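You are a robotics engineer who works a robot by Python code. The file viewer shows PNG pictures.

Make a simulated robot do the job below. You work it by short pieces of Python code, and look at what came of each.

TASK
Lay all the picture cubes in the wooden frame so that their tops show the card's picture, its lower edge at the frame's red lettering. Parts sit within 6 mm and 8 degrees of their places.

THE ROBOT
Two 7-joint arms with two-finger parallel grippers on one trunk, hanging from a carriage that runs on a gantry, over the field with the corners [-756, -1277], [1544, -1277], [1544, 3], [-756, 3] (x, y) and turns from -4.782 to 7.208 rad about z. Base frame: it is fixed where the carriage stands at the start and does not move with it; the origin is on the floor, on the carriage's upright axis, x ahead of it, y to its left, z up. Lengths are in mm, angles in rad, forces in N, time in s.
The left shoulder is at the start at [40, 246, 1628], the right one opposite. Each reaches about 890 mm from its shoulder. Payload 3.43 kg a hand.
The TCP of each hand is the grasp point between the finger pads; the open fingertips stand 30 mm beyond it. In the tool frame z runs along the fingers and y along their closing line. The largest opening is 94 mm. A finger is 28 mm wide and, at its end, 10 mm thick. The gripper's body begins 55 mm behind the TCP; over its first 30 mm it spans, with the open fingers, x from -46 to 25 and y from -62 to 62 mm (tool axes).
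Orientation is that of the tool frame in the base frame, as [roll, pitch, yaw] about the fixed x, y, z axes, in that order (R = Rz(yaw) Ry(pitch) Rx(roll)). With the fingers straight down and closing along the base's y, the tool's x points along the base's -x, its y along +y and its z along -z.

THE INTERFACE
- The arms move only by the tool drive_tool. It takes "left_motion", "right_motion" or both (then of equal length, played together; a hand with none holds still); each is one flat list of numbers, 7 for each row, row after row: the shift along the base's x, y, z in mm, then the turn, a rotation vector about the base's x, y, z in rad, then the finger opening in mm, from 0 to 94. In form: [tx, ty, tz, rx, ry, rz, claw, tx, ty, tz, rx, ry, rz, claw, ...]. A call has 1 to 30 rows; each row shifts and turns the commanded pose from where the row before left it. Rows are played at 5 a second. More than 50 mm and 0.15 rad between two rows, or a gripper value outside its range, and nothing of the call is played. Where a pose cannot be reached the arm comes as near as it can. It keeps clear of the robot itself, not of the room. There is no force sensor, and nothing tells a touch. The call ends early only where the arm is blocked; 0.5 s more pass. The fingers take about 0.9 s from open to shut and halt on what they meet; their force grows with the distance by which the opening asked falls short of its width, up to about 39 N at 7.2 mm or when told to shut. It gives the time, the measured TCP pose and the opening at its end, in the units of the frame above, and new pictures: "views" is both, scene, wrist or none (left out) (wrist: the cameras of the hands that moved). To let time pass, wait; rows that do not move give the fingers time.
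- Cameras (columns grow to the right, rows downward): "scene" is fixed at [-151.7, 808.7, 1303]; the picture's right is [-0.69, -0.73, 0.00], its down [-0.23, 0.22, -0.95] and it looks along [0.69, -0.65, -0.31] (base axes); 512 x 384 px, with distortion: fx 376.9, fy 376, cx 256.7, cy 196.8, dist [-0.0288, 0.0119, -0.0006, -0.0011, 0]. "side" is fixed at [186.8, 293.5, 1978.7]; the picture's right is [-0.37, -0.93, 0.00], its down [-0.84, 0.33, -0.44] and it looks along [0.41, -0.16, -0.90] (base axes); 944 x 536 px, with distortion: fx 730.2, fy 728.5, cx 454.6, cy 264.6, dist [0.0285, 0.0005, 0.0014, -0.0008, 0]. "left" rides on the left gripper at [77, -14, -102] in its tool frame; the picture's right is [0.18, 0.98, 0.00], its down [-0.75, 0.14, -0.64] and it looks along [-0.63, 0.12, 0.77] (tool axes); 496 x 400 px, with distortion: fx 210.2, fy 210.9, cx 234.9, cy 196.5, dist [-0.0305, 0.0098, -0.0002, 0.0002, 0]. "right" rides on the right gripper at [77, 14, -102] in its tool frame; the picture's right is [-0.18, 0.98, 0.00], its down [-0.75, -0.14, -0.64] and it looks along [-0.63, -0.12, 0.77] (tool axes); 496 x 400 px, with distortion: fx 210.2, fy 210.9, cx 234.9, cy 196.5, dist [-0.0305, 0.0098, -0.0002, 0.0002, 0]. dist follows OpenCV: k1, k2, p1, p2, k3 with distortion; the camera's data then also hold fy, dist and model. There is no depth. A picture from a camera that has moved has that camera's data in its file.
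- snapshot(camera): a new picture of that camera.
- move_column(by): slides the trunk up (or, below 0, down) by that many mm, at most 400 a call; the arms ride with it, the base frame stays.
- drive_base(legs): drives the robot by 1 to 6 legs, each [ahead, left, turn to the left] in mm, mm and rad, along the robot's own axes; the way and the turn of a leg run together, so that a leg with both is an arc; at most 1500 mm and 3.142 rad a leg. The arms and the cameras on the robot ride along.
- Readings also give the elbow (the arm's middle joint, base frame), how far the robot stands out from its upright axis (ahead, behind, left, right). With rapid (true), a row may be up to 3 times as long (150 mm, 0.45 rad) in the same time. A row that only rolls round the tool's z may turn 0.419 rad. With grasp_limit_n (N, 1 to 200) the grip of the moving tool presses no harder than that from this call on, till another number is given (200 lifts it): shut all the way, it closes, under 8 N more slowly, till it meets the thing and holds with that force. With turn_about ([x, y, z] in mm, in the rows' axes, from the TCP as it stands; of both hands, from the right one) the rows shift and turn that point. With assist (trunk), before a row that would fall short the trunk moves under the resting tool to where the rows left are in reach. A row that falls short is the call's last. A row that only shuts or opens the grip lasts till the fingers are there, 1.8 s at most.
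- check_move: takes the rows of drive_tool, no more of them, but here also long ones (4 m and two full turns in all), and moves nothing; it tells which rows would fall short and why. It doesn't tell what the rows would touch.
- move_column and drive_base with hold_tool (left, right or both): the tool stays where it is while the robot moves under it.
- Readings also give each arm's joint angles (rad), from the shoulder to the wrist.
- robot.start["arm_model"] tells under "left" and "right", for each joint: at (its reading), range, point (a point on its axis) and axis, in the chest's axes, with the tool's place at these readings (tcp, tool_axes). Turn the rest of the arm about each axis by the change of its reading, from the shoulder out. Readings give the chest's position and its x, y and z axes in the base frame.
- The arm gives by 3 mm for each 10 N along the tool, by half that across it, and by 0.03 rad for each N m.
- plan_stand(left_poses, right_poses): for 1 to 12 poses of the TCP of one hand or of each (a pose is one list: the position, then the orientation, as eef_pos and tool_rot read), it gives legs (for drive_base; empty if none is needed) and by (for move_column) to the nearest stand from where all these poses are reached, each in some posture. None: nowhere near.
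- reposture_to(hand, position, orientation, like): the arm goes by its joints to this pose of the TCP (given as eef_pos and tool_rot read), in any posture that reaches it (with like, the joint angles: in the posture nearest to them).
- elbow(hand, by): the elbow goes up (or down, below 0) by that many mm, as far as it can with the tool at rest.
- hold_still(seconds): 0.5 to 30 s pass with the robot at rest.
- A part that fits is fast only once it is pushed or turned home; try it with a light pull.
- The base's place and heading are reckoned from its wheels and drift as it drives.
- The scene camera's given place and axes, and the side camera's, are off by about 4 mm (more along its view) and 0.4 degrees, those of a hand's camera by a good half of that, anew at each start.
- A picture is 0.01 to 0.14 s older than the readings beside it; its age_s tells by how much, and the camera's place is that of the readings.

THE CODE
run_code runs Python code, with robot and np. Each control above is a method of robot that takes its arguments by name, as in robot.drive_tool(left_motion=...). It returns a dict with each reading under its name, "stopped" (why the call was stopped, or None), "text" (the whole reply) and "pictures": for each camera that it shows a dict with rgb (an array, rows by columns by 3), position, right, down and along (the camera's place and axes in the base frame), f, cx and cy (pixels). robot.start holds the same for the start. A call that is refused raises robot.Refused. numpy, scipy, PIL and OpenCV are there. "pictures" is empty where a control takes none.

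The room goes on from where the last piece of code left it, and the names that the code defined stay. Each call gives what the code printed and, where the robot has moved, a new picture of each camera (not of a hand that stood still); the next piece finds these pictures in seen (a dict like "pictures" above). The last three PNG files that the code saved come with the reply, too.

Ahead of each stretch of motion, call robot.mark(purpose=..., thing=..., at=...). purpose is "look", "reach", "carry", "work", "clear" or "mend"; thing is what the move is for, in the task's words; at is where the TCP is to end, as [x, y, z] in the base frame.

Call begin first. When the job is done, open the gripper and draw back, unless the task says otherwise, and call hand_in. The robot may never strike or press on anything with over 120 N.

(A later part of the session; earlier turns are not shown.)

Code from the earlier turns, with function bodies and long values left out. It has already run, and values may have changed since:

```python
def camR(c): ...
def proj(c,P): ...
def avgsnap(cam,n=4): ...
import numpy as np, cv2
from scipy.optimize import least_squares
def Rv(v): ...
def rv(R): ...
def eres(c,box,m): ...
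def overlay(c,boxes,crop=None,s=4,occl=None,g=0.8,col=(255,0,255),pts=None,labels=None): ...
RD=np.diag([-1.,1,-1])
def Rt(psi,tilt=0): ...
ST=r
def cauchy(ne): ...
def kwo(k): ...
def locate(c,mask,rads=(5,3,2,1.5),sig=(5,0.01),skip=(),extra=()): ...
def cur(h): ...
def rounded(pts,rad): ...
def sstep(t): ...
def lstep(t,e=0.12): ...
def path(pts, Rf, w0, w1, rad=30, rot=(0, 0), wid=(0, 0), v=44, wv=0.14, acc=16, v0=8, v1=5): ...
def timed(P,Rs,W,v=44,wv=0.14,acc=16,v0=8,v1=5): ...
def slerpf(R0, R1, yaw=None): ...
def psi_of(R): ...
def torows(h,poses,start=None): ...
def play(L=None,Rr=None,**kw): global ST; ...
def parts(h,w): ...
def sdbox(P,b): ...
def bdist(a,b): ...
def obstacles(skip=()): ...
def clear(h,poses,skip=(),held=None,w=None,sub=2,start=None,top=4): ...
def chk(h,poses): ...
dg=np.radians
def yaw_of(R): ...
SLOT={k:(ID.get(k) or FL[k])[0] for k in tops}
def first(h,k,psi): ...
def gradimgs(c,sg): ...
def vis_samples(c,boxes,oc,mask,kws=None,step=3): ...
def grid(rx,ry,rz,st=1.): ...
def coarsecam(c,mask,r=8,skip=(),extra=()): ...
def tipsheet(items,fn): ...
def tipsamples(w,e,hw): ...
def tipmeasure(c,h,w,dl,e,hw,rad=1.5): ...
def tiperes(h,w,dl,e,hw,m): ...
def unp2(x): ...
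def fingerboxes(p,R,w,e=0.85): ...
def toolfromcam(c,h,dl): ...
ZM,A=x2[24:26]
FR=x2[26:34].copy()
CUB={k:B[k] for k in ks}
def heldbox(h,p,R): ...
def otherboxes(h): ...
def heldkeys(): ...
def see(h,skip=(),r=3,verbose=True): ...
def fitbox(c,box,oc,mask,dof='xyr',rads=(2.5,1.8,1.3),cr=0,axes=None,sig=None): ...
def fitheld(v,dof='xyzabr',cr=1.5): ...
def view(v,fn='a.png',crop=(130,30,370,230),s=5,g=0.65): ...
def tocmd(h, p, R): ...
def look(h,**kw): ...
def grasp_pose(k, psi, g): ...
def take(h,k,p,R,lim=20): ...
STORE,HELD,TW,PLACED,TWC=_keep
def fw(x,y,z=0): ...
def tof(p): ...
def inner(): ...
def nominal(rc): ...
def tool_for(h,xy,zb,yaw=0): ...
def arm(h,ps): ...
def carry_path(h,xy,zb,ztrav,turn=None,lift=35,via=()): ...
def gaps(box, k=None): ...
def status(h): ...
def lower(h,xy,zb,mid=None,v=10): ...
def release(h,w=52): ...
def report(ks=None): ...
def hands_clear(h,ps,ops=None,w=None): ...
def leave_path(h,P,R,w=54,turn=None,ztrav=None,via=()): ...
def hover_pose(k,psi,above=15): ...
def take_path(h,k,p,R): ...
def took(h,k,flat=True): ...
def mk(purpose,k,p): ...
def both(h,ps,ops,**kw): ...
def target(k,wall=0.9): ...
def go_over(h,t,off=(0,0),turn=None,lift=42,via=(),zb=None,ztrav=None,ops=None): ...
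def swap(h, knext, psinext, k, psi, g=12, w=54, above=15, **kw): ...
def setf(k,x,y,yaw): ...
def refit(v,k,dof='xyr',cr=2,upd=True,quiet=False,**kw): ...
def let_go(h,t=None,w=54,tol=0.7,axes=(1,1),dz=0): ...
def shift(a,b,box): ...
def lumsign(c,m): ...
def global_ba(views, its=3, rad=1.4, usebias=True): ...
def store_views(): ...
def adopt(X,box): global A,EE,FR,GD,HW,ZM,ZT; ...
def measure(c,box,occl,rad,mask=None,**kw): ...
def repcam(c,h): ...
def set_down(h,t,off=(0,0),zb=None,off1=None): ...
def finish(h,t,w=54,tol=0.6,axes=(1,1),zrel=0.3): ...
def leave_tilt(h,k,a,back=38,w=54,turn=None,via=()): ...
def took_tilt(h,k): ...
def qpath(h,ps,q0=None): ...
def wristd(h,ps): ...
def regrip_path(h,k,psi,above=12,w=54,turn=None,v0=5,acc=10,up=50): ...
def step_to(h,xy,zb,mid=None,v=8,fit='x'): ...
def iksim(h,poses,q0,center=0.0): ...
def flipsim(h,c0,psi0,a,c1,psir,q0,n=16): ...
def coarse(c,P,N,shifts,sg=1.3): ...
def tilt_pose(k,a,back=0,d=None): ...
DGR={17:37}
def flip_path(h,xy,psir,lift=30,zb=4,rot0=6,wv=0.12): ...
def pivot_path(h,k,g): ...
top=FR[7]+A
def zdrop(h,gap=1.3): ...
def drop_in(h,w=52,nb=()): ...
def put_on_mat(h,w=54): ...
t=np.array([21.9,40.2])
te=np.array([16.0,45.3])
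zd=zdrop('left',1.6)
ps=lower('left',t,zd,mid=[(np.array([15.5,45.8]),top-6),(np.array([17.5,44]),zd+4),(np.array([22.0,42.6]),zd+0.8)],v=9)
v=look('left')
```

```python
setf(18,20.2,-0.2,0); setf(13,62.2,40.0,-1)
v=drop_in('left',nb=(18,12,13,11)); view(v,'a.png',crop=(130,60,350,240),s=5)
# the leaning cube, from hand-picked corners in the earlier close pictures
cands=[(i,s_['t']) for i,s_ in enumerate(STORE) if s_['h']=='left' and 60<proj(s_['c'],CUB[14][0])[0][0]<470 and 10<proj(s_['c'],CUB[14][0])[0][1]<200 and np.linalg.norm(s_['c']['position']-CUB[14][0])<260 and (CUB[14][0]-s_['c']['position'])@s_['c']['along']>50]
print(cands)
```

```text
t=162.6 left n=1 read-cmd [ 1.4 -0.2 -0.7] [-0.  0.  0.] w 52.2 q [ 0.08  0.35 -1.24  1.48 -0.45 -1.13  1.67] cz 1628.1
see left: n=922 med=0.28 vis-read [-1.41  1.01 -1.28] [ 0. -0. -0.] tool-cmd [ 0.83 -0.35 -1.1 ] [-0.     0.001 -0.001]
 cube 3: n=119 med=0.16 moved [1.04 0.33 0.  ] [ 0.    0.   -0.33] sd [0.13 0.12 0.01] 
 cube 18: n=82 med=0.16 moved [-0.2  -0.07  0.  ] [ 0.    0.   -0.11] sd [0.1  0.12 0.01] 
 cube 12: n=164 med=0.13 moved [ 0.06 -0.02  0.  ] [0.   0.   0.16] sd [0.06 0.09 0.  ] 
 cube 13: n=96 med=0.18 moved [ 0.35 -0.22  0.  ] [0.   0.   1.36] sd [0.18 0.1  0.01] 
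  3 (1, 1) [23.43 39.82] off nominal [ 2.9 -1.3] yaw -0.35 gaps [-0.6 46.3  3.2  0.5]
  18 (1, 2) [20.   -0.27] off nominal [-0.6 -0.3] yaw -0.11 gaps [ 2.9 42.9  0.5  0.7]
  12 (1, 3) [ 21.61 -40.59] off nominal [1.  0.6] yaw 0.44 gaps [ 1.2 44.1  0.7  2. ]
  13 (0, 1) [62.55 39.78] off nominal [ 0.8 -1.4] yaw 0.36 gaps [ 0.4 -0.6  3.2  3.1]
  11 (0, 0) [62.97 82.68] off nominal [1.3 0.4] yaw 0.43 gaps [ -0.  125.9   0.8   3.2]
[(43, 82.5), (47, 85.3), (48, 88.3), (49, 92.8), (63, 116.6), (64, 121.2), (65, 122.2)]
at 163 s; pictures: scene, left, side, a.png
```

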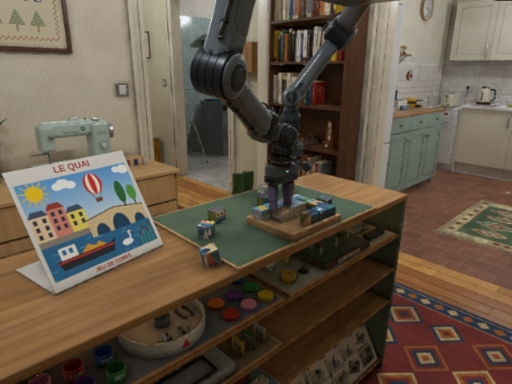

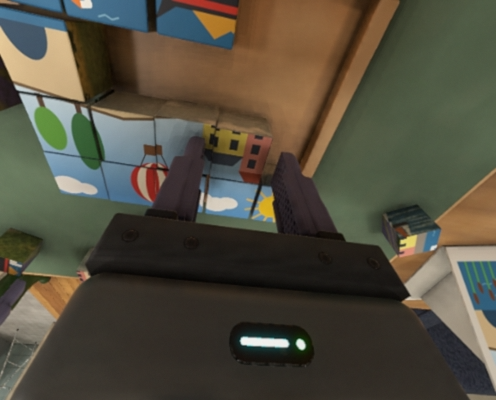

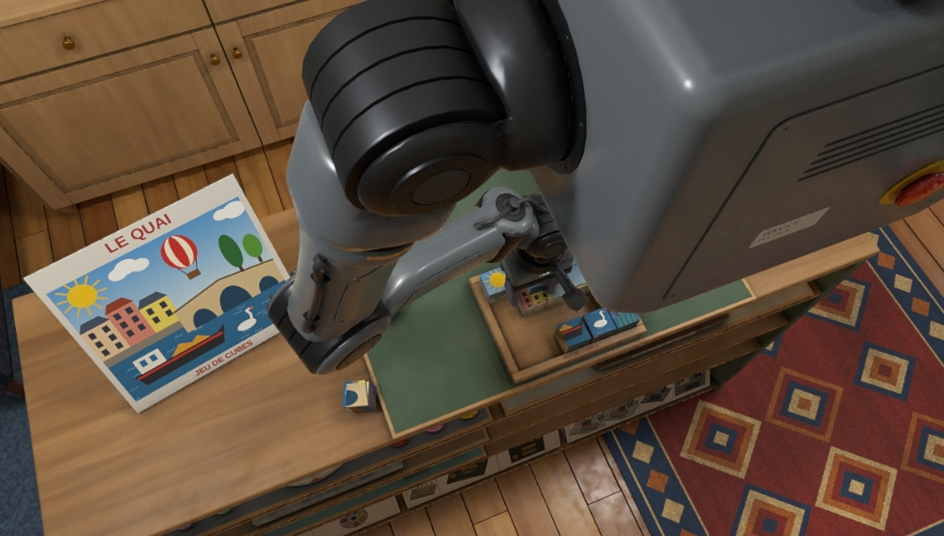

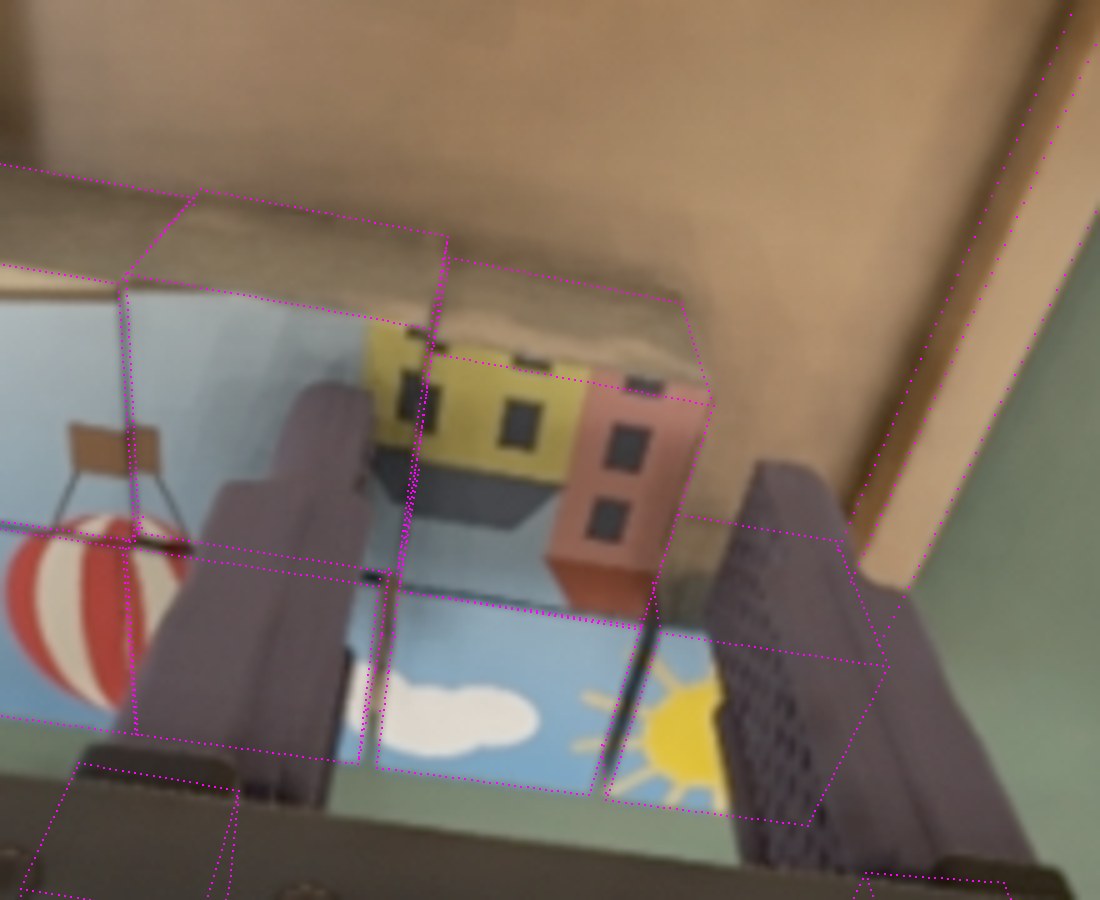

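```python
import dis
def dec(f):
    out=[];line=None;s=''
    for i in dis.get_instructions(f):
        if i.opname in('RESUME','PUSH_NULL','CACHE','PRECALL','COPY_FREE_VARS','MAKE_CELL','EXTENDED_ARG','TO_BOOL'): continue
        n=i.opname
        if n.startswith('LOAD'): t=str(i.argrepr).replace('NULL + ','').replace(' + NULL','').replace('NULL|self + ','').replace(' + NULL|self','');t=('.' if 'ATTR' in n or 'METHOD' in n else '')+t[:30]
        elif n.startswith('STORE'): t='=>'+str(i.argrepr)+';'
        elif n=='BINARY_OP' or n=='COMPARE_OP': t=i.argrepr
        elif n.startswith('CALL'): t='()%s'%(i.arg or '')
        elif n=='BINARY_SUBSCR': t='[]'
        elif n=='POP_TOP': t=';'
        elif n.startswith('BUILD'): t=n[6:7]+str(i.arg)
        elif 'JUMP' in n: t='J'+n[-5:]
        else: t=n.lower()[:8]+(str(i.argrepr) if n=='KW_NAMES' else '')
        out.append(t)
    print(f.__name__,':',' '.join(out),'\n')
for n in ['go_over','step_to','set_down','finish','zdrop','drop_in','put_on_mat','pivot_path','regrip_path','flip_path','tilt_pose']: dec(globals()[n])
print(DGR)
```

```text
go_over : HELD h [] 0 [] =>k; FR 7 [] A + =>top; carry_path h, t off + zb copy J_TRUE ; top 5 + ztrav copy J_TRUE ; top 18 + turn, lift via ('turn', 'lift', 'via') ()7 =>ps; mk 'carry' k tool_for h, t FR 7 [] ()3 0 [] ()3 ; both h, ps ops ()3 ; look h ()1 =>v; fitheld v 'x' 1 ('cr',) ()3 ; status h ()1 ; v return_v 

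step_to : lower h np .array|self xy float ()2 zb, mid v ('mid', 'v') ()5 =>ps; play () M0 arm h, ps ()2 dict_mer ()1 ; look h ()1 =>v_; fitheld v_, fit 1 ('cr',) ()3 ; status h ()1 ; v_ return_v 

set_down : np .array|self off float ()2 =>off, off1; J_NONE off JRWARD np .array|self off1 float ()2 =>off1; zb J_NONE FR 7 [] 1.3 + JRWARD zb =>z1; heldbox h L1 TW h [] list_ext ()6 () =>b, b; 0 [] 2 [] A 2 / - =>z0; 0.5 TW h [] 0 [] TWC h [] 0 [] - MEAN h [] - * =>ex, ex; None 2 copy copy copy binary_s 0.5 *= swap swap swap =>; Rz FR 2 [] unary_ne ()1 ex @ =>ef; L0 =>mid; z0 FR 7 [] A + 1 + bool(>) JFALSE mid .append|self t, off1 + FR 7 [] A + 0.5 + T2 ()1 ; t, ef None 2 binary_s + =>t, z1; ef 2 [] + =>z1; z1 FR 6 [] 6 - bool(<) JFALSE mid, t off + FR 6 [] 1 + T2 t, off 0.9 * + FR 6 [] 2 - T2 t, z1 2 + T2 L3 += =>mid; JRWARD mid, t off + z1 10 + T2 t, z1 3 + T2 L2 += =>mid; lower h, t z1, mid 12 ('mid', 'v') ()5 =>ps; play () M0 arm h, ps ()2 dict_mer ()1 ; look h ()1 =>v; fitheld v 'x' 1 ('cr',) ()3 ; status h ()1 ; v return_v 

finish : HELD h [] 0 [] =>k; heldbox h L1 TW h [] list_ext ()6 () =>b; cur h ()1 unpack_s =>p, R; =>w0, b; 0 [] 2 [] A 2 / - FR 7 [] - =>z; t tof b 0 [] ()1 None 2 binary_s - axes * =>e; np .zeros|self 3 ()1 =>d; L0 =>ps; np .abs|self e ()1 .max|self () tol bool(>) JFALSE Rz FR 2 [] ()1 np .r_ e max 0 0.9 z - ()2 T2 [] @ =>d, ps; .append|self p, d + R, w0 T3 ()1 ; z, d 2 [] + zrel 0.6 + bool(>) J_TRUE ps JFALSE d 0 0 zrel, z - d 2 [] - L3 + =>d, ps; .append|self p, d + R, w0 T3 ()1 ; print ' finish' d .round|self 1 ()1 len ps ()1 ()3 ; ps JFALSE mk 'carry' k, p d + ()3 ; play () M0 arm h, ps ()2 dict_mer ()1 ; ps JFALSE look h False ('verbose',) ()2 ; status h ()1 ; heldbox h L1 TW h [] list_ext ()6 () =>b; mk 'clear' k, p d + ()3 ; play () M0 arm h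, p d + R, w T3 L1 ()2 dict_mer ()1 ; None HELD h =>; np .r_ b 0 [] None 2 binary_s FR 7 [] A 2 / + T2 [] Rz yaw_of b 1 [] ()1 ()1 b 2 [] T3 CUB k =>; PLACED .append|self k ()1 ; look h, k L1 ('skip',) ()2 =>v; refit v, k 1 ('cr',) ()3 ; report k L1 ()1 ; v return_v 

zdrop : FR 7 [] 30 HELD h [] 1 [] 2 [] A 2 / - - + gap + return_v 

drop_in : HELD h [] 0 [] =>k; heldbox h L1 TW h [] list_ext ()6 () =>b; cur h ()1 unpack_s =>p, R; =>w0; mk 'clear' k, p ()3 ; play () M0 arm h, p R, w T3 L1 ()2 dict_mer ()1 ; None HELD h =>; np .r_ b 0 [] None 2 binary_s FR 7 [] A 2 / + T2 [] Rz yaw_of b 1 [] ()1 ()1 b 2 [] T3 CUB k =>; PLACED .append|self k ()1 ; look h, k L1 ('skip',) ()2 =>v; refit v, k 1.5 ('cr',) ()3 ; nb get_iter for_iter =>j; refit v, j 0 True (1.5, 1.2) ('cr', 'quiet', 'rads') ()5 ; JKWARD end_for ; report k L1 list nb ()1 + ()1 ; v return_v 

put_on_mat : HELD h [] 0 [] =>k; heldbox h L1 TW h [] list_ext ()6 () =>b; cur h ()1 unpack_s =>p, R; =>w0; ZM A 2 / + 0.3 + b 0 [] 2 [] - =>dz, p; 0 0 dz L3 + =>p; mk 'work' k, p ()3 ; play () M0 arm h, p R, w0 T3 p, R w T3 L2 ()2 dict_mer ()1 ; None HELD h =>; np .r_ b 0 [] None 2 binary_s ZM A 2 / + T2 [] Rz yaw_of b 1 [] ()1 ()1 b 2 [] T3 CUB k =>; look h, k L1 ('skip',) ()2 =>v; refit v, k 2 ('cr',) ()3 ; v return_v 

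pivot_path : TW h [] unpack_s =>pw, Rw; CUB k [] 0 [] =>c; grasp_pose k psi_of Rw ()1 g ()3 unpack_s =>P, R; Rw .T c, pw - @ =>h0, R; .T c, P - @ =>h1; slerpf Rw, R ()2 =>f; L0 =>cm; np .linspace|self 0 1 101 ()3 get_iter for_iter =>t_; f t_ ()1 =>Q, cm; .append|self tocmd h, c Q, h0 h1, h0 - sstep t_ 1.3 * ()1 * + @ - Q ()3 ()1 ; JKWARD end_for ; timed np .array|self cm get_iter x swap L0 swap get_iter for_iter =>x, x; 0 [] list_app JKWARD end_for ; swap =>x; ()1 cm get_iter x swap L0 swap get_iter for_iter =>x, x; 1 [] list_app JKWARD end_for ; swap =>x; np .ones|self 101 ()1 cur h ()1 2 [] * 44 0.13 14 10 5 ('v', 'wv', 'acc', 'v0', 'v1') ()8 =>ps; print ' pivot n' len ps ()1 clear h, ps heldkeys () 3 ('skip', 'top') ()4 chk h, ps ()2 'text' [] ()4 ; ps return_v swap ; swap =>x; reraise swap ; swap =>x; reraise 

regrip_path : hover_pose k, psi above ()3 unpack_s =>P, R; tocmd h, P R ()3 unpack_s =>pc, Rc; cur h ()1 unpack_s =>p0, R0; =>w0; turn J_NONE wrap psi_of Rc ()1 psi_of R0 ()1 - ()1 =>turn; max p0 2 [] up + pc 2 [] 8 + ()2 =>zt; rounded p0 np .r_ p0 None 2 binary_s zt T2 [] np .r_ pc None 2 binary_s zt T2 [] pc L4 (14, 14) (14, 8) L2 ()2 =>pl; np .r_ 0 np .cumsum|self np .linalg .norm|self np .diff|self pl 0 ('axis',) ()2 1 ('axis',) ()2 ()1 T2 [] =>s; np .linspace|self 0 s -1 [] 301 ()3 =>u; np .stack|self range 3 ()1 get_iter i swap L0 swap get_iter for_iter =>i; np .interp|self u s pl None None S2 i T2 [] ()3 list_app JKWARD end_for ; swap =>i; 1 ()2 =>Pp; rv Rz turn unary_ne ()1 Rc @ R0 .T @ ()1 =>d; zip lstep u 14 - s -1 [] 18 - / 0.2 ()2 lstep u 34 - s -1 [] 37 - / 0.15 ()2 ()2 get_iter a_ b_ swap L0 swap get_iter for_iter unpack_s =>a_; =>b_; Rz turn b_ * ()1 Rv d a_ * ()1 @ R0 @ list_app JKWARD end_for ; =>Rs; =>a_; =>b_; timed Pp Rs w0, w w0 - sstep u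 s -1 [] / 2 * 0.8 - ()1 * + 44 acc, v0 5 ('v', 'acc', 'v0', 'v1') ()7 =>ps; print ' regrip n' len ps ()1 'clear' clear h ps heldkeys () 5 ('skip', 'top') ()4 chk h ps ()2 'text' [] wristd h ps ()2 ()6 ; ps return_v swap ; swap =>i; reraise swap ; swap =>b_; =>a_; reraise 

flip_path : HELD h [] unpack_s =>k, hp; =>hR; TW h [] unpack_s =>pw, Rw; pw, Rw hp @ + =>c0, Rw; hR @ =>Rc0; Rc0 None None S2 2 T2 [] =>n; np .cross|self n L0 (0, 0, 1) list_ext ()2 =>ax; Rv ax np .linalg .norm|self ax ()1 / np .arccos|self n 2 [] ()1 * ()1 Rw @ =>R1; wrap dg psir ()1 psi_of R1 ()1 - ()1 =>turn; Rz turn ()1 R1 @ =>R1; np .r_ xy ZM A 2 / + zb + T2 [] =>c1; c0 2 [] lift + =>zt; rounded c0 np .r_ c0 None 2 binary_s zt T2 [] np .r_ c1 None 2 binary_s zt T2 [] c1 L4 lift 0.4 * 15 T2 15 lift 0.3 * T2 L2 ()2 =>pl; np .r_ 0 np .cumsum|self np .linalg .norm|self np .diff|self pl 0 ('axis',) ()2 1 ('axis',) ()2 ()1 T2 [] =>s; np .linspace|self 0 s -1 [] 301 ()3 =>u; np .stack|self range 3 ()1 get_iter i swap L0 swap get_iter for_iter =>i; np .interp|self u s pl None None S2 i T2 [] ()3 list_app JKWARD end_for ; swap =>i; 1 ()2 =>C; slerpf Rw R1 turn ()3 =>f; lstep u rot0 - s -1 [] rot0 - 12 - / 0.25 ()2 get_iter t swap L0 swap get_iter for_iter =>t; f t ()1 list_app JKWARD end_for ; =>Rs; =>t; zip C Rs ()2 get_iter c R swap L0 swap get_iter for_iter unpack_s =>c; =>R; tocmd h c R hp @ - R ()3 list_app JKWARD end_for ; =>cm; =>c; =>R; timed np .array|self cm get_iter c swap L0 swap get_iter for_iter =>c; c 0 [] list_app JKWARD end_for ; swap =>c; ()1 cm get_iter c swap L0 swap get_iter for_iter =>c; c 1 [] list_app JKWARD end_for ; swap =>c; np .zeros|self len cm ()1 ()1 40 wv 12 8 4 ('v', 'wv', 'acc', 'v0', 'v1') ()8 =>ps; iksim h ps ST h '_joint angles' + [] ()3 =>Q; print ' flip' xy, psir 'n'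 len ps ()1 'clear' clear h ps heldkeys () HELD h [] 1 None binary_s 44 4 ('skip', 'held', 'w', 'top') ()6 chk h ps ()2 'text' [] '\n   q' Q -1 [] .round|self 2 ()1 'step' np .abs|self np .diff|self Q None None S2 None 7 S2 T2 [] 0 ('axis',) ()2 ()1 .max|self () .round|self 2 ()1 'minq4' Q None None S2 3 T2 [] .min|self () .round|self 2 ()1 hands_clear h ps ()2 ()15 ; ps return_v swap ; swap =>i; reraise swap ; swap =>t; reraise swap ; swap =>R; =>c; reraise swap ; swap =>c; reraise swap ; swap =>c; reraise 

tilt_pose : d copy J_TRUE ; DGR .get|self k 28 ()2 =>d; CUB k [] 1 [] None None S2 2 T2 [] =>n; np .arctan2|self n 1 [] unary_ne n 0 [] unary_ne ()2 =>psi; Rt psi dg a ()1 ()2 =>R; CUB k [] 0 [] d, back + R None None S2 2 T2 [] * - R T2 return_v 

{17: 37}
at 163 s; pictures: none, as the robot has not moved
```

```python
from PIL import Image
s=avgsnap('side',2); Image.fromarray(np.clip(s['rgb'],0,255).astype(np.uint8)).resize((1416,804),Image.LANCZOS).save('a.png')
vl=look('left'); view(vl,'b.png',crop=(60,0,440,300),s=3)
vr=look('right'); refit(vr,5); view(vr,'c.png',crop=(60,0,440,300),s=3)
print(cur('left'),cur('right'),SLOT)
```

```text
see left: n=973 med=0.24 vis-read [-1.41  0.98 -1.27] [ 0.001 -0.    -0.   ] tool-cmd [ 0.83 -0.38 -1.1 ] [-0.     0.001 -0.   ]
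see right: n=142 med=0.23 vis-read [ 0.32 -0.79 -0.4 ] [-0. -0.  0.] tool-cmd [-3.93 -2.94 -1.67] [ 0.006 -0.     0.002]
 cube 5: n=144 med=0.16 moved [-0.01 -0.01  0.  ] [ 0.    0.   -0.23] sd [0.09 0.09 0.01] 
(array([580.558,  12.313, 941.399]), array([[-1.   ,  0.002, -0.001],
       [ 0.002,  1.   ,  0.001],
       [ 0.001,  0.001, -1.   ]]), 52) (array([ 793.848, -256.479,  944.029]), array([[ 0.887, -0.462, -0.003],
       [-0.462, -0.887, -0.004],
       [-0.   ,  0.005, -1.   ]]), 54.0) {1: (0, 2), 2: (1, 4), 3: (1, 1), 4: (1, 0), 5: (3, 1), 6: (3, 0), 7: (3, 4), 8: (2, 0), 9: (2, 1), 10: (0, 4), 11: (0, 0), 12: (1, 3), 13: (0, 1), 14: (2, 2), 15: (2, 4), 16: (2, 3), 17: (3, 3), 18: (1, 2), 19: (3, 2), 20: (0, 3)}
at 163 s; pictures: a.png, b.png, c.png
```

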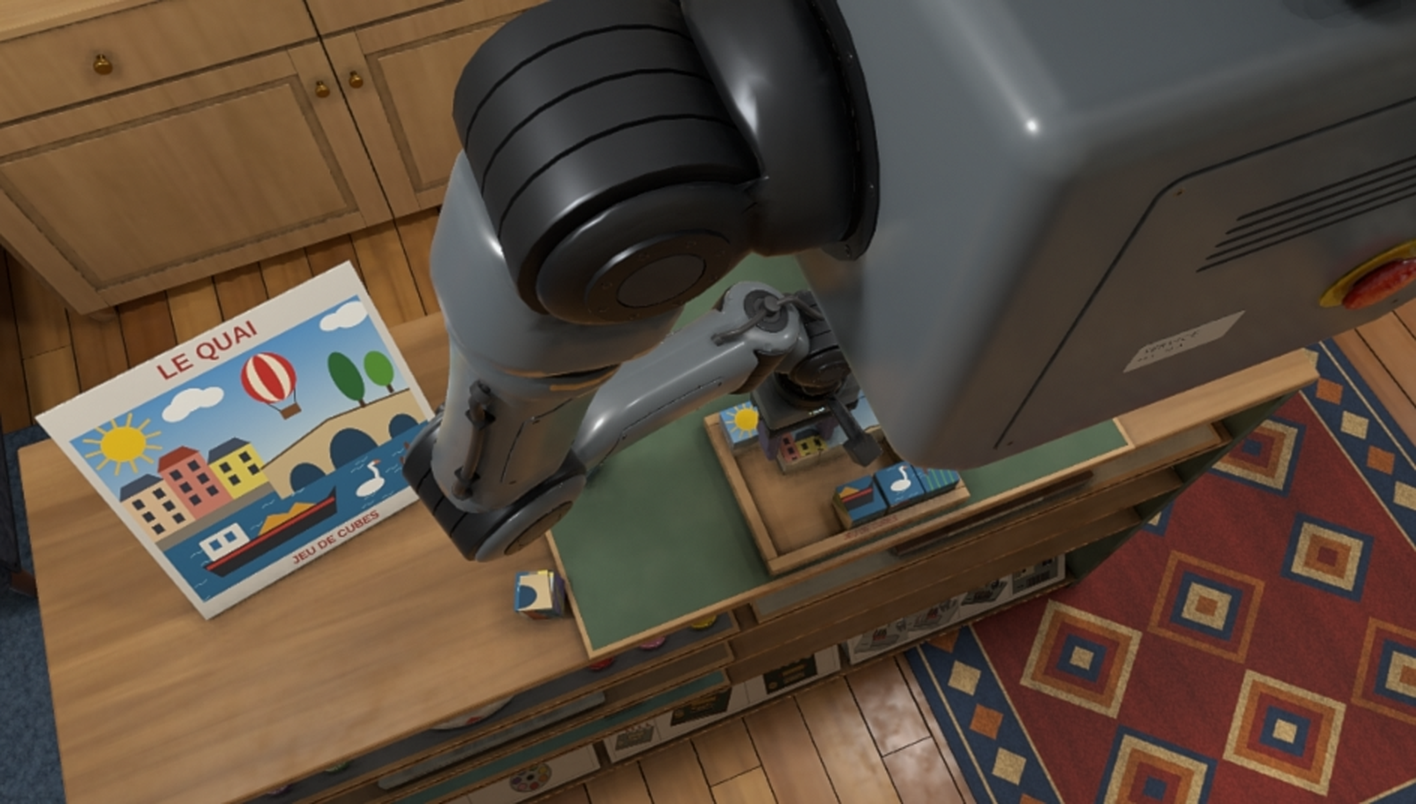

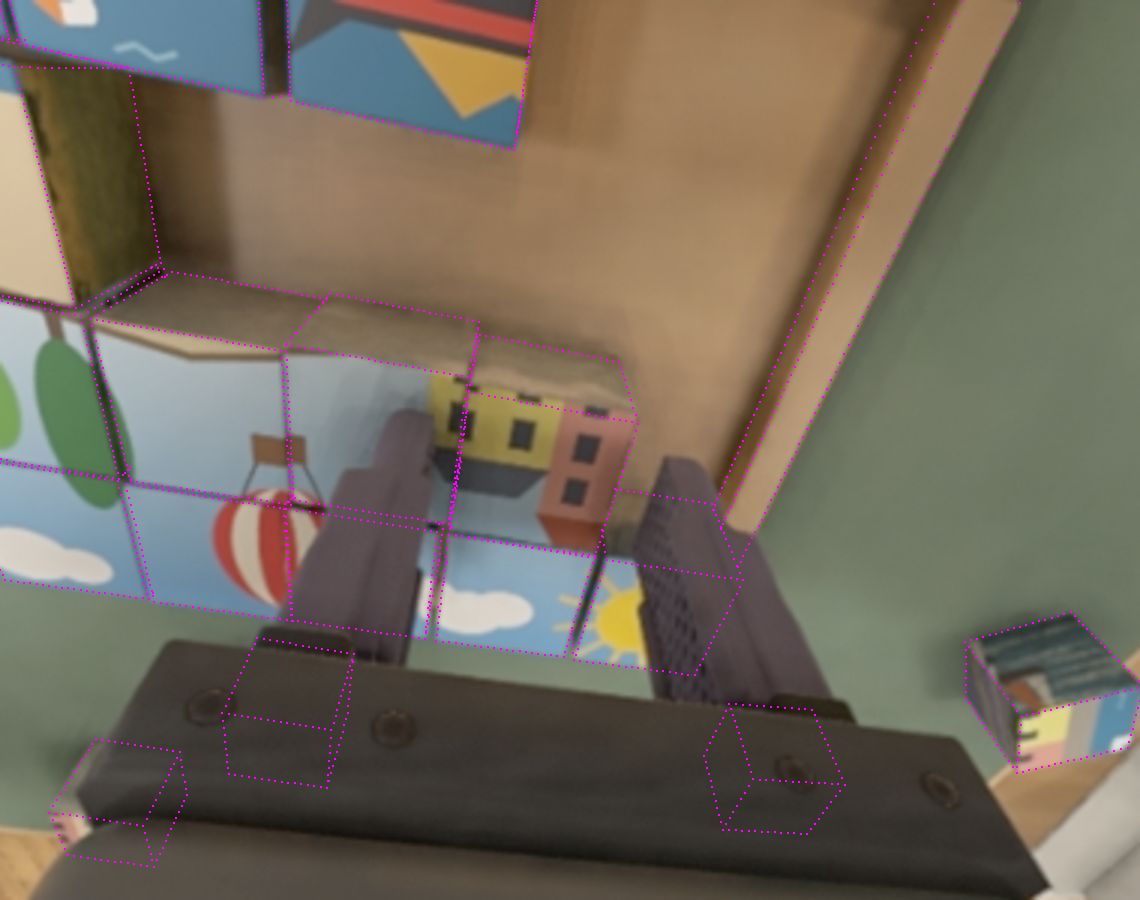

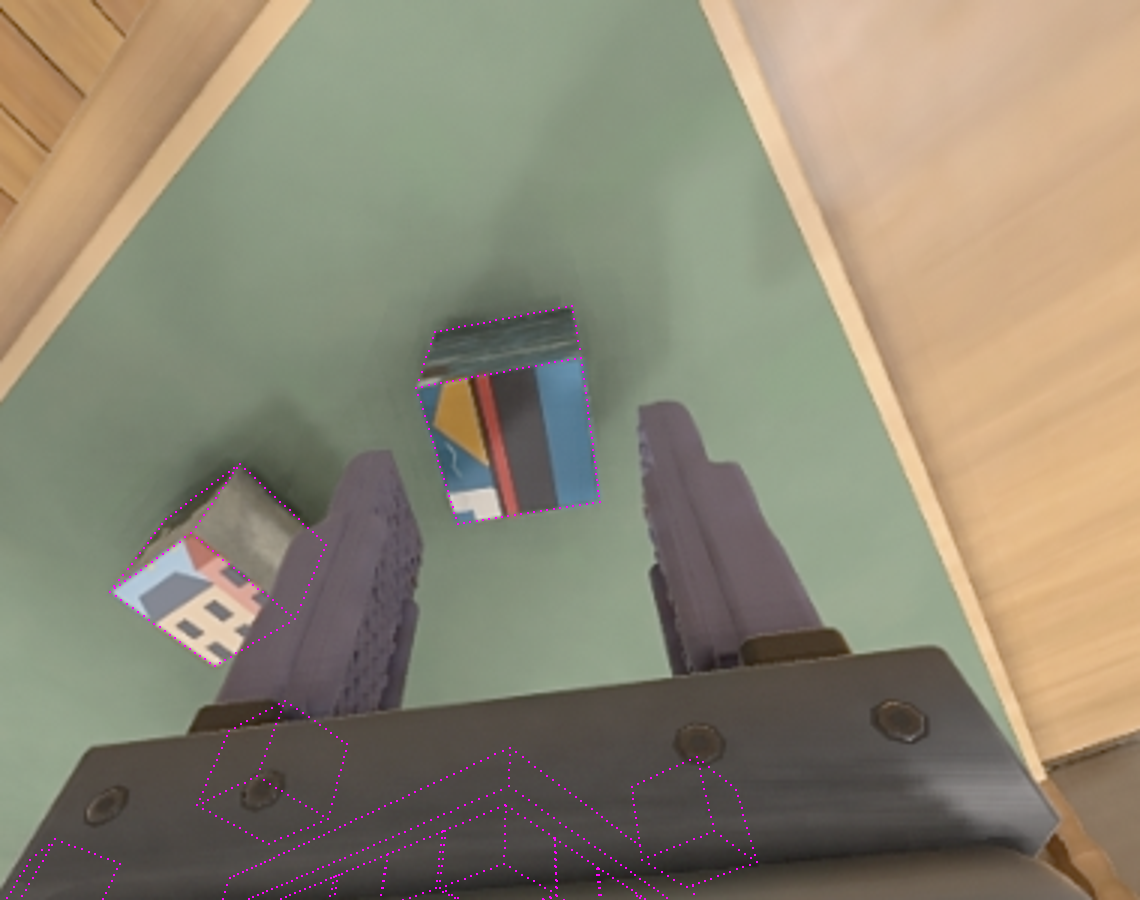

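```python
b=CUB[14]; print(b[0],np.degrees(rv(b[1])),b[1])
ims=[]
cand=[]
for i,v in enumerate(STORE):
    uv=proj(v['c'],b[0][None])[0]; d=(b[0]-v['c']['position'])@camR(v['c'])[2] if camR(v['c']).shape==(3,3) else 0
    if 20<uv[0]<476 and 20<uv[1]<380 and (b[0]-v['c']['position'])@np.array(v['c']['along'])>0 and not v['mask'][int(uv[1]),int(uv[0])]==True:
        cand.append((i,v['h'],round(v['t']),uv.round(),round(np.linalg.norm(b[0]-v['c']['position']))))
print(cand)
print(STORE[0]['mask'].dtype,STORE[0]['mask'][10,10],STORE[0]['mask'][390,240])
```

```text
[528.858 317.006 872.417] [ -11.72   -15.89  -113.914] [[-0.418  0.908  0.019]
 [-0.869 -0.405  0.285]
 [ 0.267  0.103  0.958]]
[(34, 'left', 59, array([392., 198.]), 286), (35, 'left', 63, array([406., 214.]), 272), (43, 'left', 82, array([405., 141.]), 199), (47, 'left', 85, array([404., 141.]), 199), (48, 'left', 88, array([447., 167.]), 177), (49, 'left', 93, array([424., 127.]), 255), (62, 'left', 114, array([334., 165.]), 261), (63, 'left', 117, array([347., 183.]), 235), (64, 'left', 121, array([320.,  49.]), 218), (65, 'left', 122, array([322.,  45.]), 215)]
bool False True
at 163 s; pictures: none, as the robot has not moved
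```

```python
def multifit(k,ids,b0,rads=(3,2.5,1.8,1.3)):
    x=np.zeros(6)
    mkb=lambda x:(b0[0]+x[:3],Rv(x[3:])@b0[1],b0[2])
    for rad in rads:
        ms=[(STORE[i]['c'],measure(STORE[i]['c'],mkb(x),STORE[i]['ex'],rad,STORE[i]['mask'],step=1.5)) for i in ids]; ms=[m for m in ms if m[1] is not None]
        ne=sum(len(m['w']) for c,m in ms)
        f=lambda x:np.r_[np.concatenate([eres(c,mkb(x),m) for c,m in ms])/(0.25*rad),x/np.array([3,3,3,.06,.06,.06])*2]
        rs=least_squares(f,x,loss=cauchy(ne),x_scale=[3,3,3,.06,.06,.06]); x=rs.x
        print(rad,ne,np.median(np.abs(rs.fun[:ne]))*.25*rad,x.round(3))
    return mkb(x)
ids=[43,47,48,49,62,63,64,65]
b14=multifit(14,ids,CUB[14])
ims=[]
for i in [43,48,49,62,63,65]:
    v=STORE[i]; uv=proj(v['c'],b14[0][None])[0].astype(int); x0=min(max(uv[0]-45,0),406); y0=max(uv[1]-45,0)
    ims.append(overlay(v['c'],[b14],(x0,y0,x0+90,y0+90),5,[b14],g=0.8))
W=Image.new('RGB',(1350,900))
for j,im in enumerate(ims): W.paste(im,(450*(j%3),450*(j//3)))
W.save('a.png'); print(b14)
```

```text
3 1086 0.9534068589695559 [ 0.808  0.663 -0.091  0.02   0.036  0.009]
2.5 1128 0.5104729475089687 [1.284 0.808 0.073 0.036 0.088 0.044]
1.8 1036 0.39554161668416926 [1.381 0.818 0.297 0.044 0.097 0.053]
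1.3 976 0.32882115100286097 [1.464 0.928 0.676 0.064 0.089 0.055]
(array([530.322, 317.934, 873.093]), array([[-0.346,  0.934,  0.091],
       [-0.906, -0.357,  0.227],
       [ 0.244, -0.004,  0.97 ]]), array([19.718, 19.718, 19.718]))
at 163 s; pictures: a.png
```

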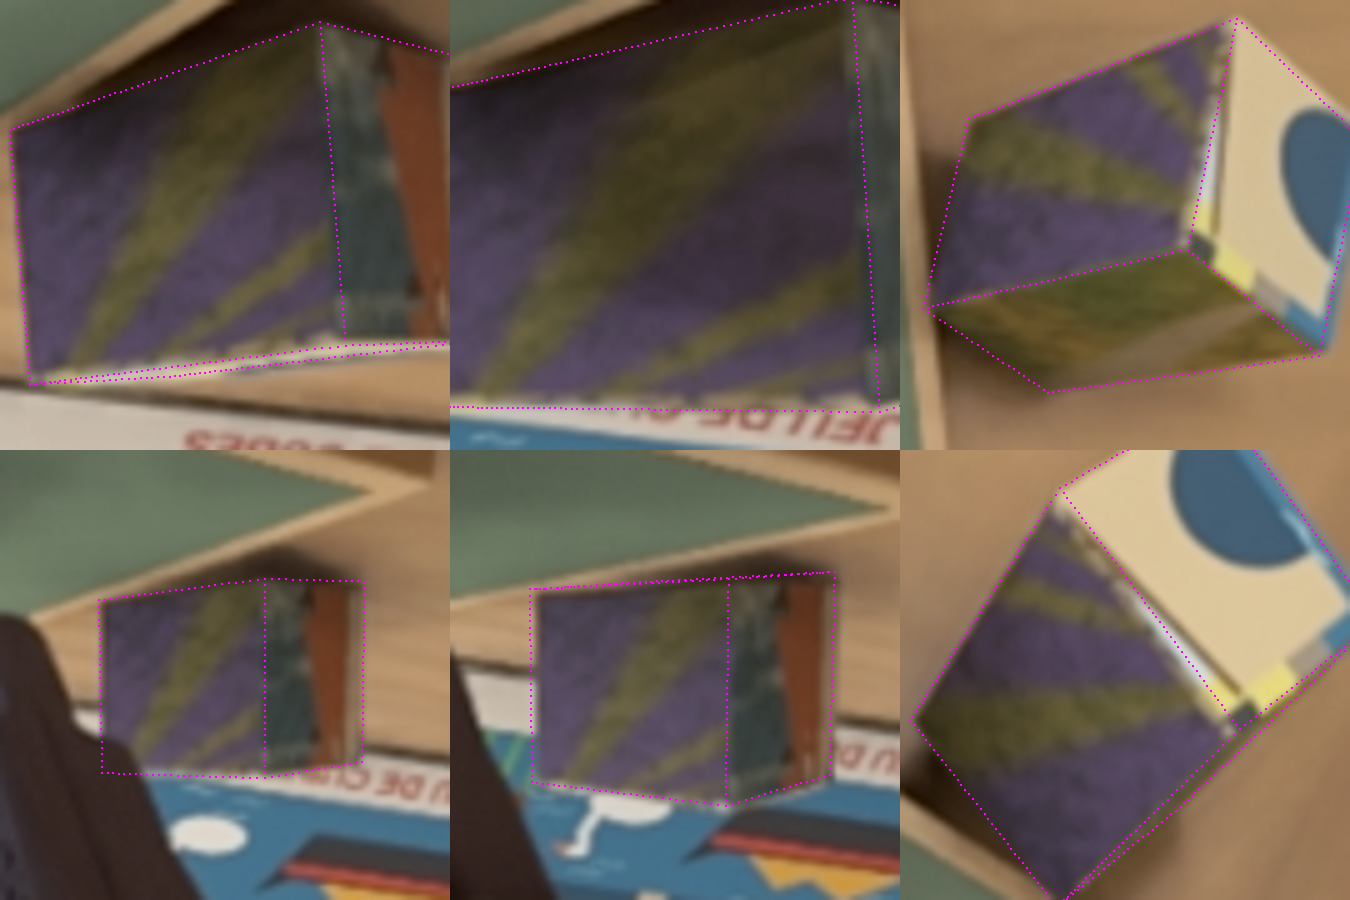

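```python
CUB[14]=b14
def aligned(k,g):
    c,R,_=CUB[k]; return c+R[:,2]*(A/2+30-g),R@RD
print(RD, np.degrees(psi_of(aligned(14,-15)[1])))
vl=look('left',verbose=False)
pl=leave_path('left',*aligned(14,-15),w=54)
Q=iksim('left',pl,ST['left_joint angles']); print(Q[-1].round(2),ST['left_joint angles'])
vr=look('right',verbose=False); refit(vr,5)
p,R=grasp_pose(5,dg(152),11); pt=take_path('right',5,p,R)
print(hands_clear('right',pt,pl), len(pt),len(pl))
print(np.degrees(yaw_of(CUB[5][1])),np.degrees(psi_of(R)))
print([ (j['range']) for j in robot.start['arm_model']['left']['joints']] if 'joints' in robot.start['arm_model']['left'] else robot.start['arm_model']['left'].keys())
```

```text
[[-1.  0.  0.]
 [ 0.  1.  0.]
 [ 0.  0. -1.]] -110.93483303391393
 leave n 17 turn -111 clear [(10.2, ('tip', 18), 0), (10.5, ('tip', 3), 0), (12.6, ('tip', 1), 0), (12.7, ('tip', 11), 0)] every row is in reach
[ 0.58  1.06 -2.05  1.57 -0.18 -0.18 -0.05  0.  ] [0.077, 0.353, -1.236, 1.475, -0.452, -1.127, 1.669]
 cube 5: n=143 med=0.17 moved [-0.01 -0.    0.  ] [ 0.    0.   -0.03] sd [0.09 0.09 0.01] 
 take clear [(2.9, ('tip', 5), 2), (3.0, ('fing', 5), 2), (29.9, ('tip', 'mat'), 2)]
(99,) 5 17
62.51155144117219 152.51155144117217
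dict_keys(['at', 'range', 'point', 'axis', 'slides', 'tcp', 'tool_axes'])
at 163 s; pictures: scene, side
```

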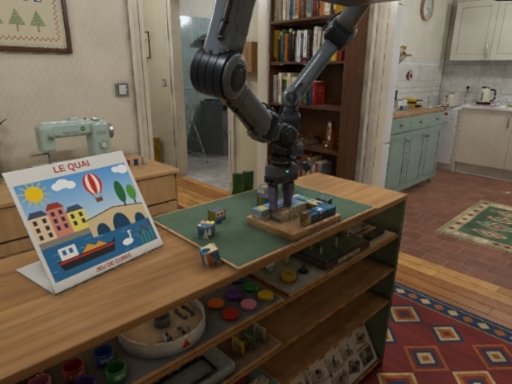

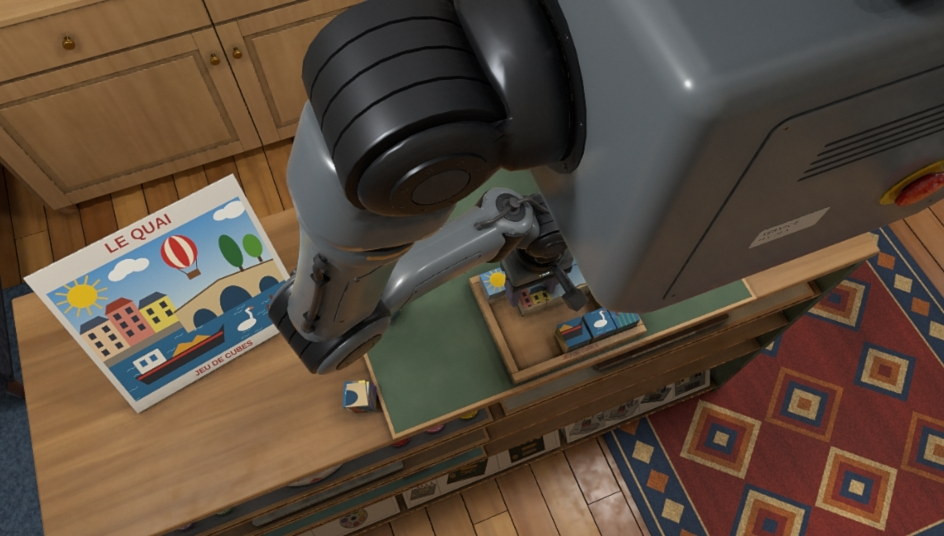

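```python
mk('reach',5,p); both('right',pt,pl,grasp_limit_n=20)
assert 37.5<ST['right_width']<41
v=took('right',5)
t5=np.array([-62.0,39.8])
v=go_over('right',t5,off=(4,7),turn=dg(-62.5))
view(v,'a.png',crop=(100,30,400,250),s=4)
vl=look('left'); b=refit(vl,14,'xyzabr',cr=1,upd=False); view(vl,'b.png',crop=(100,30,400,250),s=4)
```

```text
hands (99,)
t=166.5 left n=17 read-cmd [ 1.  -1.  -1.7] [-0.     0.001 -0.006] w 53.3 q [ 0.56  1.05 -2.02  1.56 -0.19 -0.17 -0.06] cz 1628.9
t=166.5 right n=17 read-cmd [-2.8 -2.6 -1. ] [ 0.002 -0.005  0.001] w 39.0 q [ 0.91  0.41 -2.11  1.06 -0.6  -0.2  -0.37] cz 1628.9
see right: n=64 med=0.27 vis-read [ 0.49 -0.88 -0.21] [-0.  0. -0.] tool-cmd [-3.14 -1.93 -1.44] [-0.    -0.002  0.004]
 cube was at [-0.44  1.08 38.96] skew [ 0.27 -0.28  0.12]
 held 5: n=104 med=0.14 at [-1.34 -0.   38.96] was [-0.44  0.   38.96] skew [-0.   -0.28 -0.  ] sd [0.079]
 carry n 13 turn -63 clear [(9.3, ('held', 19), 12), (17.9, ('held', 10), 7), (17.9, ('held', 20), 7), (17.9, ('held', 12), 8)] every row is in reach
 hands (99,)
t=169.4 right n=13 read-cmd [-3.4 -1.  -0.8] [-0.004 -0.003  0.006] w 39.0 q [ 0.43  0.08 -1.83  1.42 -0.9  -1.06  1.09] cz 1628.5
see right: n=644 med=0.22 vis-read [ 1.48 -0.3  -0.01] [ 0.001 -0.002 -0.001] tool-cmd [-4.22  0.14 -1.29] [-0.001 -0.005  0.007]
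 held 5: n=111 med=0.14 at [-1.31  0.   38.96] was [-1.34 -0.   38.96] skew [-0.   -0.28 -0.  ] sd [0.075]
 held in frame [-58.93  48.88] bottom-floor 44.59 tips-tops 33.65 rot [ 0.05 -0.22  0.16] gaps far/near/left/right [42.7  4.  34.7  6.7]
see left: n=112 med=0.18 vis-read [ 0.1   1.11 -0.47] [0.001 0.    0.001] tool-cmd [ 0.77 -1.65 -0.92] [-0.003 -0.001 -0.003]
 cube 14: n=140 med=0.15 moved [-0.   -0.83  0.1 ] [ 1.28 -0.97  0.57] sd [0.16 0.35 0.46 0.01 0.01 0.01]
at 169 s; pictures: scene, right, left, side, a.png, b.png
```

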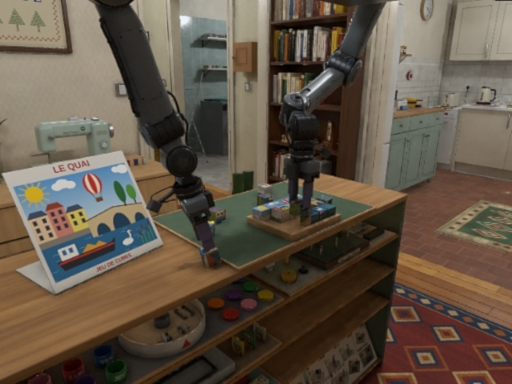

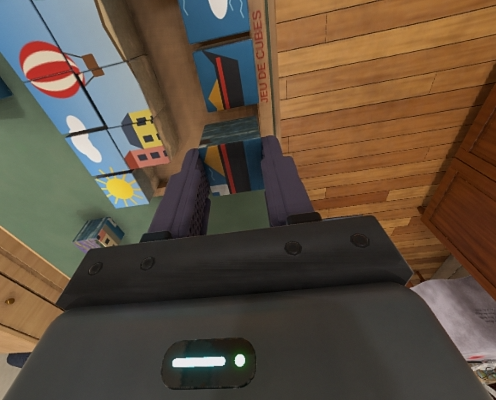

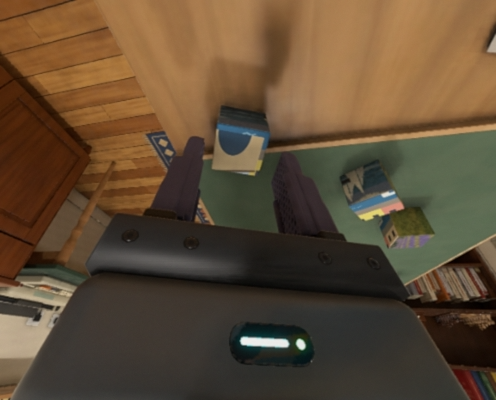

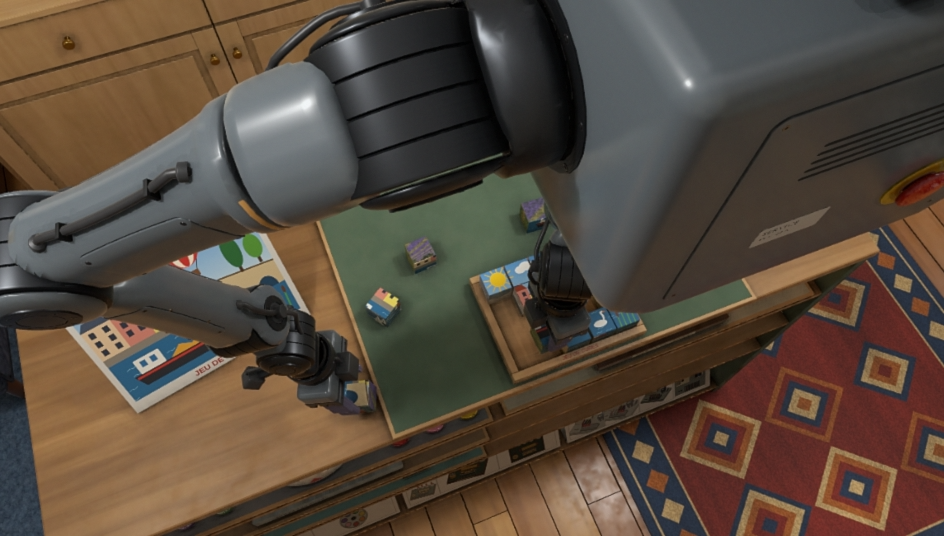

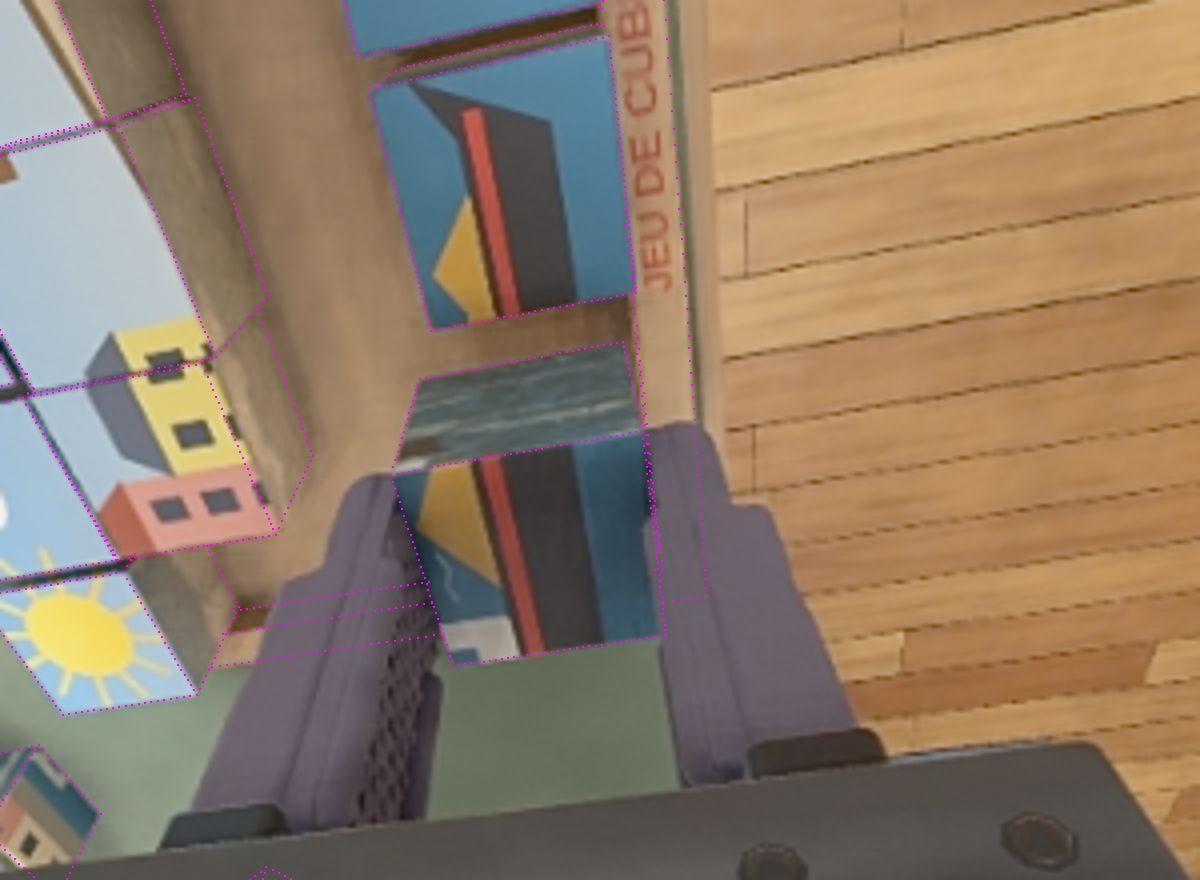

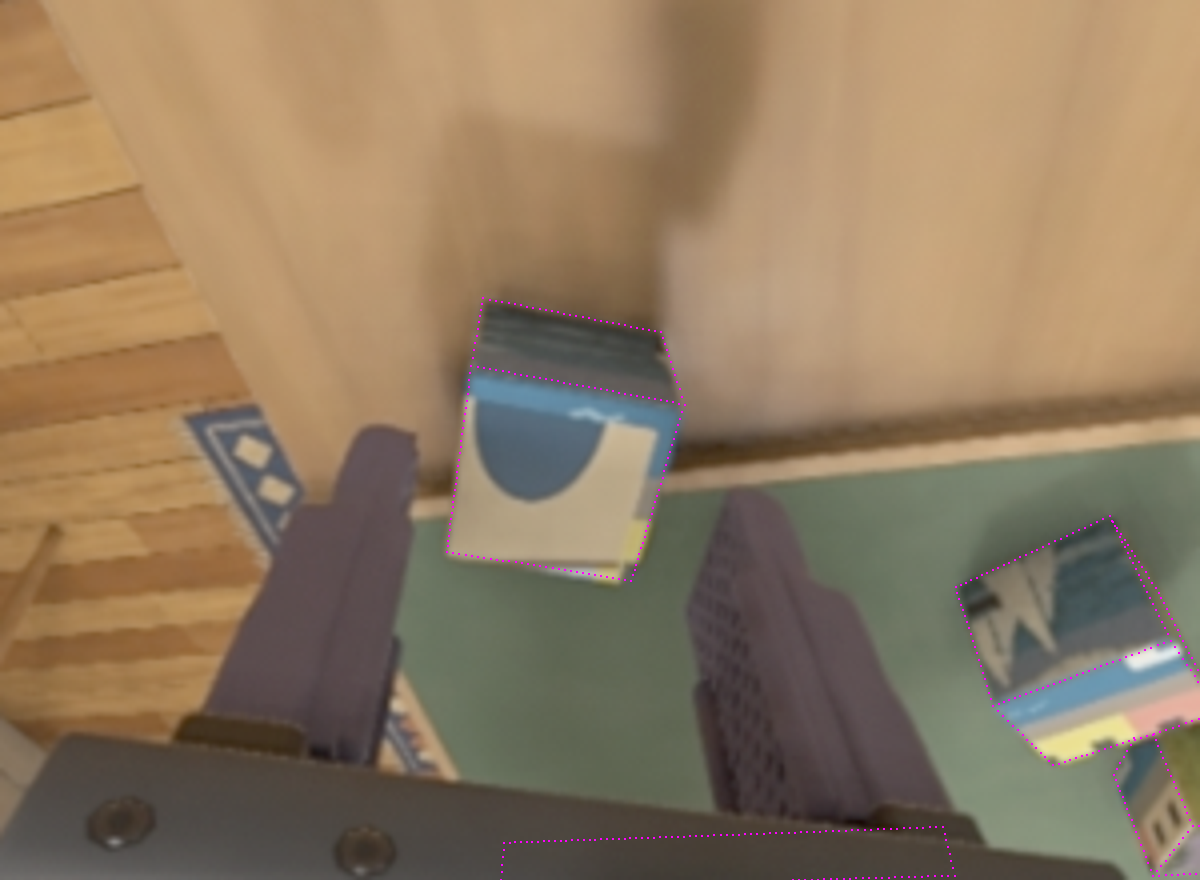

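```python
CUB[14]=b
v=set_down('right',t5,off=(3,6))
refit(v,19,cr=3); report([19,17])
view(v,'a.png',crop=(100,30,400,250),s=4)
```

```text
t=171.1 right n=7 read-cmd [-1.5 -2.4  1. ] [ 0.005 -0.    -0.   ] w 39.0 q [ 0.44  0.07 -1.93  1.3  -0.7  -0.95  1.  ] cz 1628.5
see right: n=727 med=0.27 vis-read [ 0.72 -1.18  0.15] [-0.    -0.002 -0.002] tool-cmd [-2.89 -1.37 -0.28] [ 0.003 -0.004  0.001]
 held 5: n=65 med=0.16 at [-1.2  -0.   38.96] was [-1.31  0.   38.96] skew [-0.   -0.28 -0.  ] sd [0.097]
 held in frame [-61.61  38.67] bottom-floor 1.87 tips-tops -8.91 rot [ 0.27  0.01 -0.32] gaps far/near/left/right [42.   1.4 44.8 -3.7]
 cube 19: n=112 med=0.15 moved [0.   1.69 0.  ] [ 0.    0.   -0.23] sd [0.06 0.08 0.01] 
  19 (3, 2) [-62.43   4.34] off nominal [-0.7  4.3] yaw -0.32 gaps [42.8  0.5 79.2  6.1]
  17 (3, 3) [-62.14 -41.32] off nominal [-0.4 -0.2] yaw -0.13 gaps [44.1  0.9  6.1  1.7]
at 171 s; pictures: scene, right, side, a.png
```

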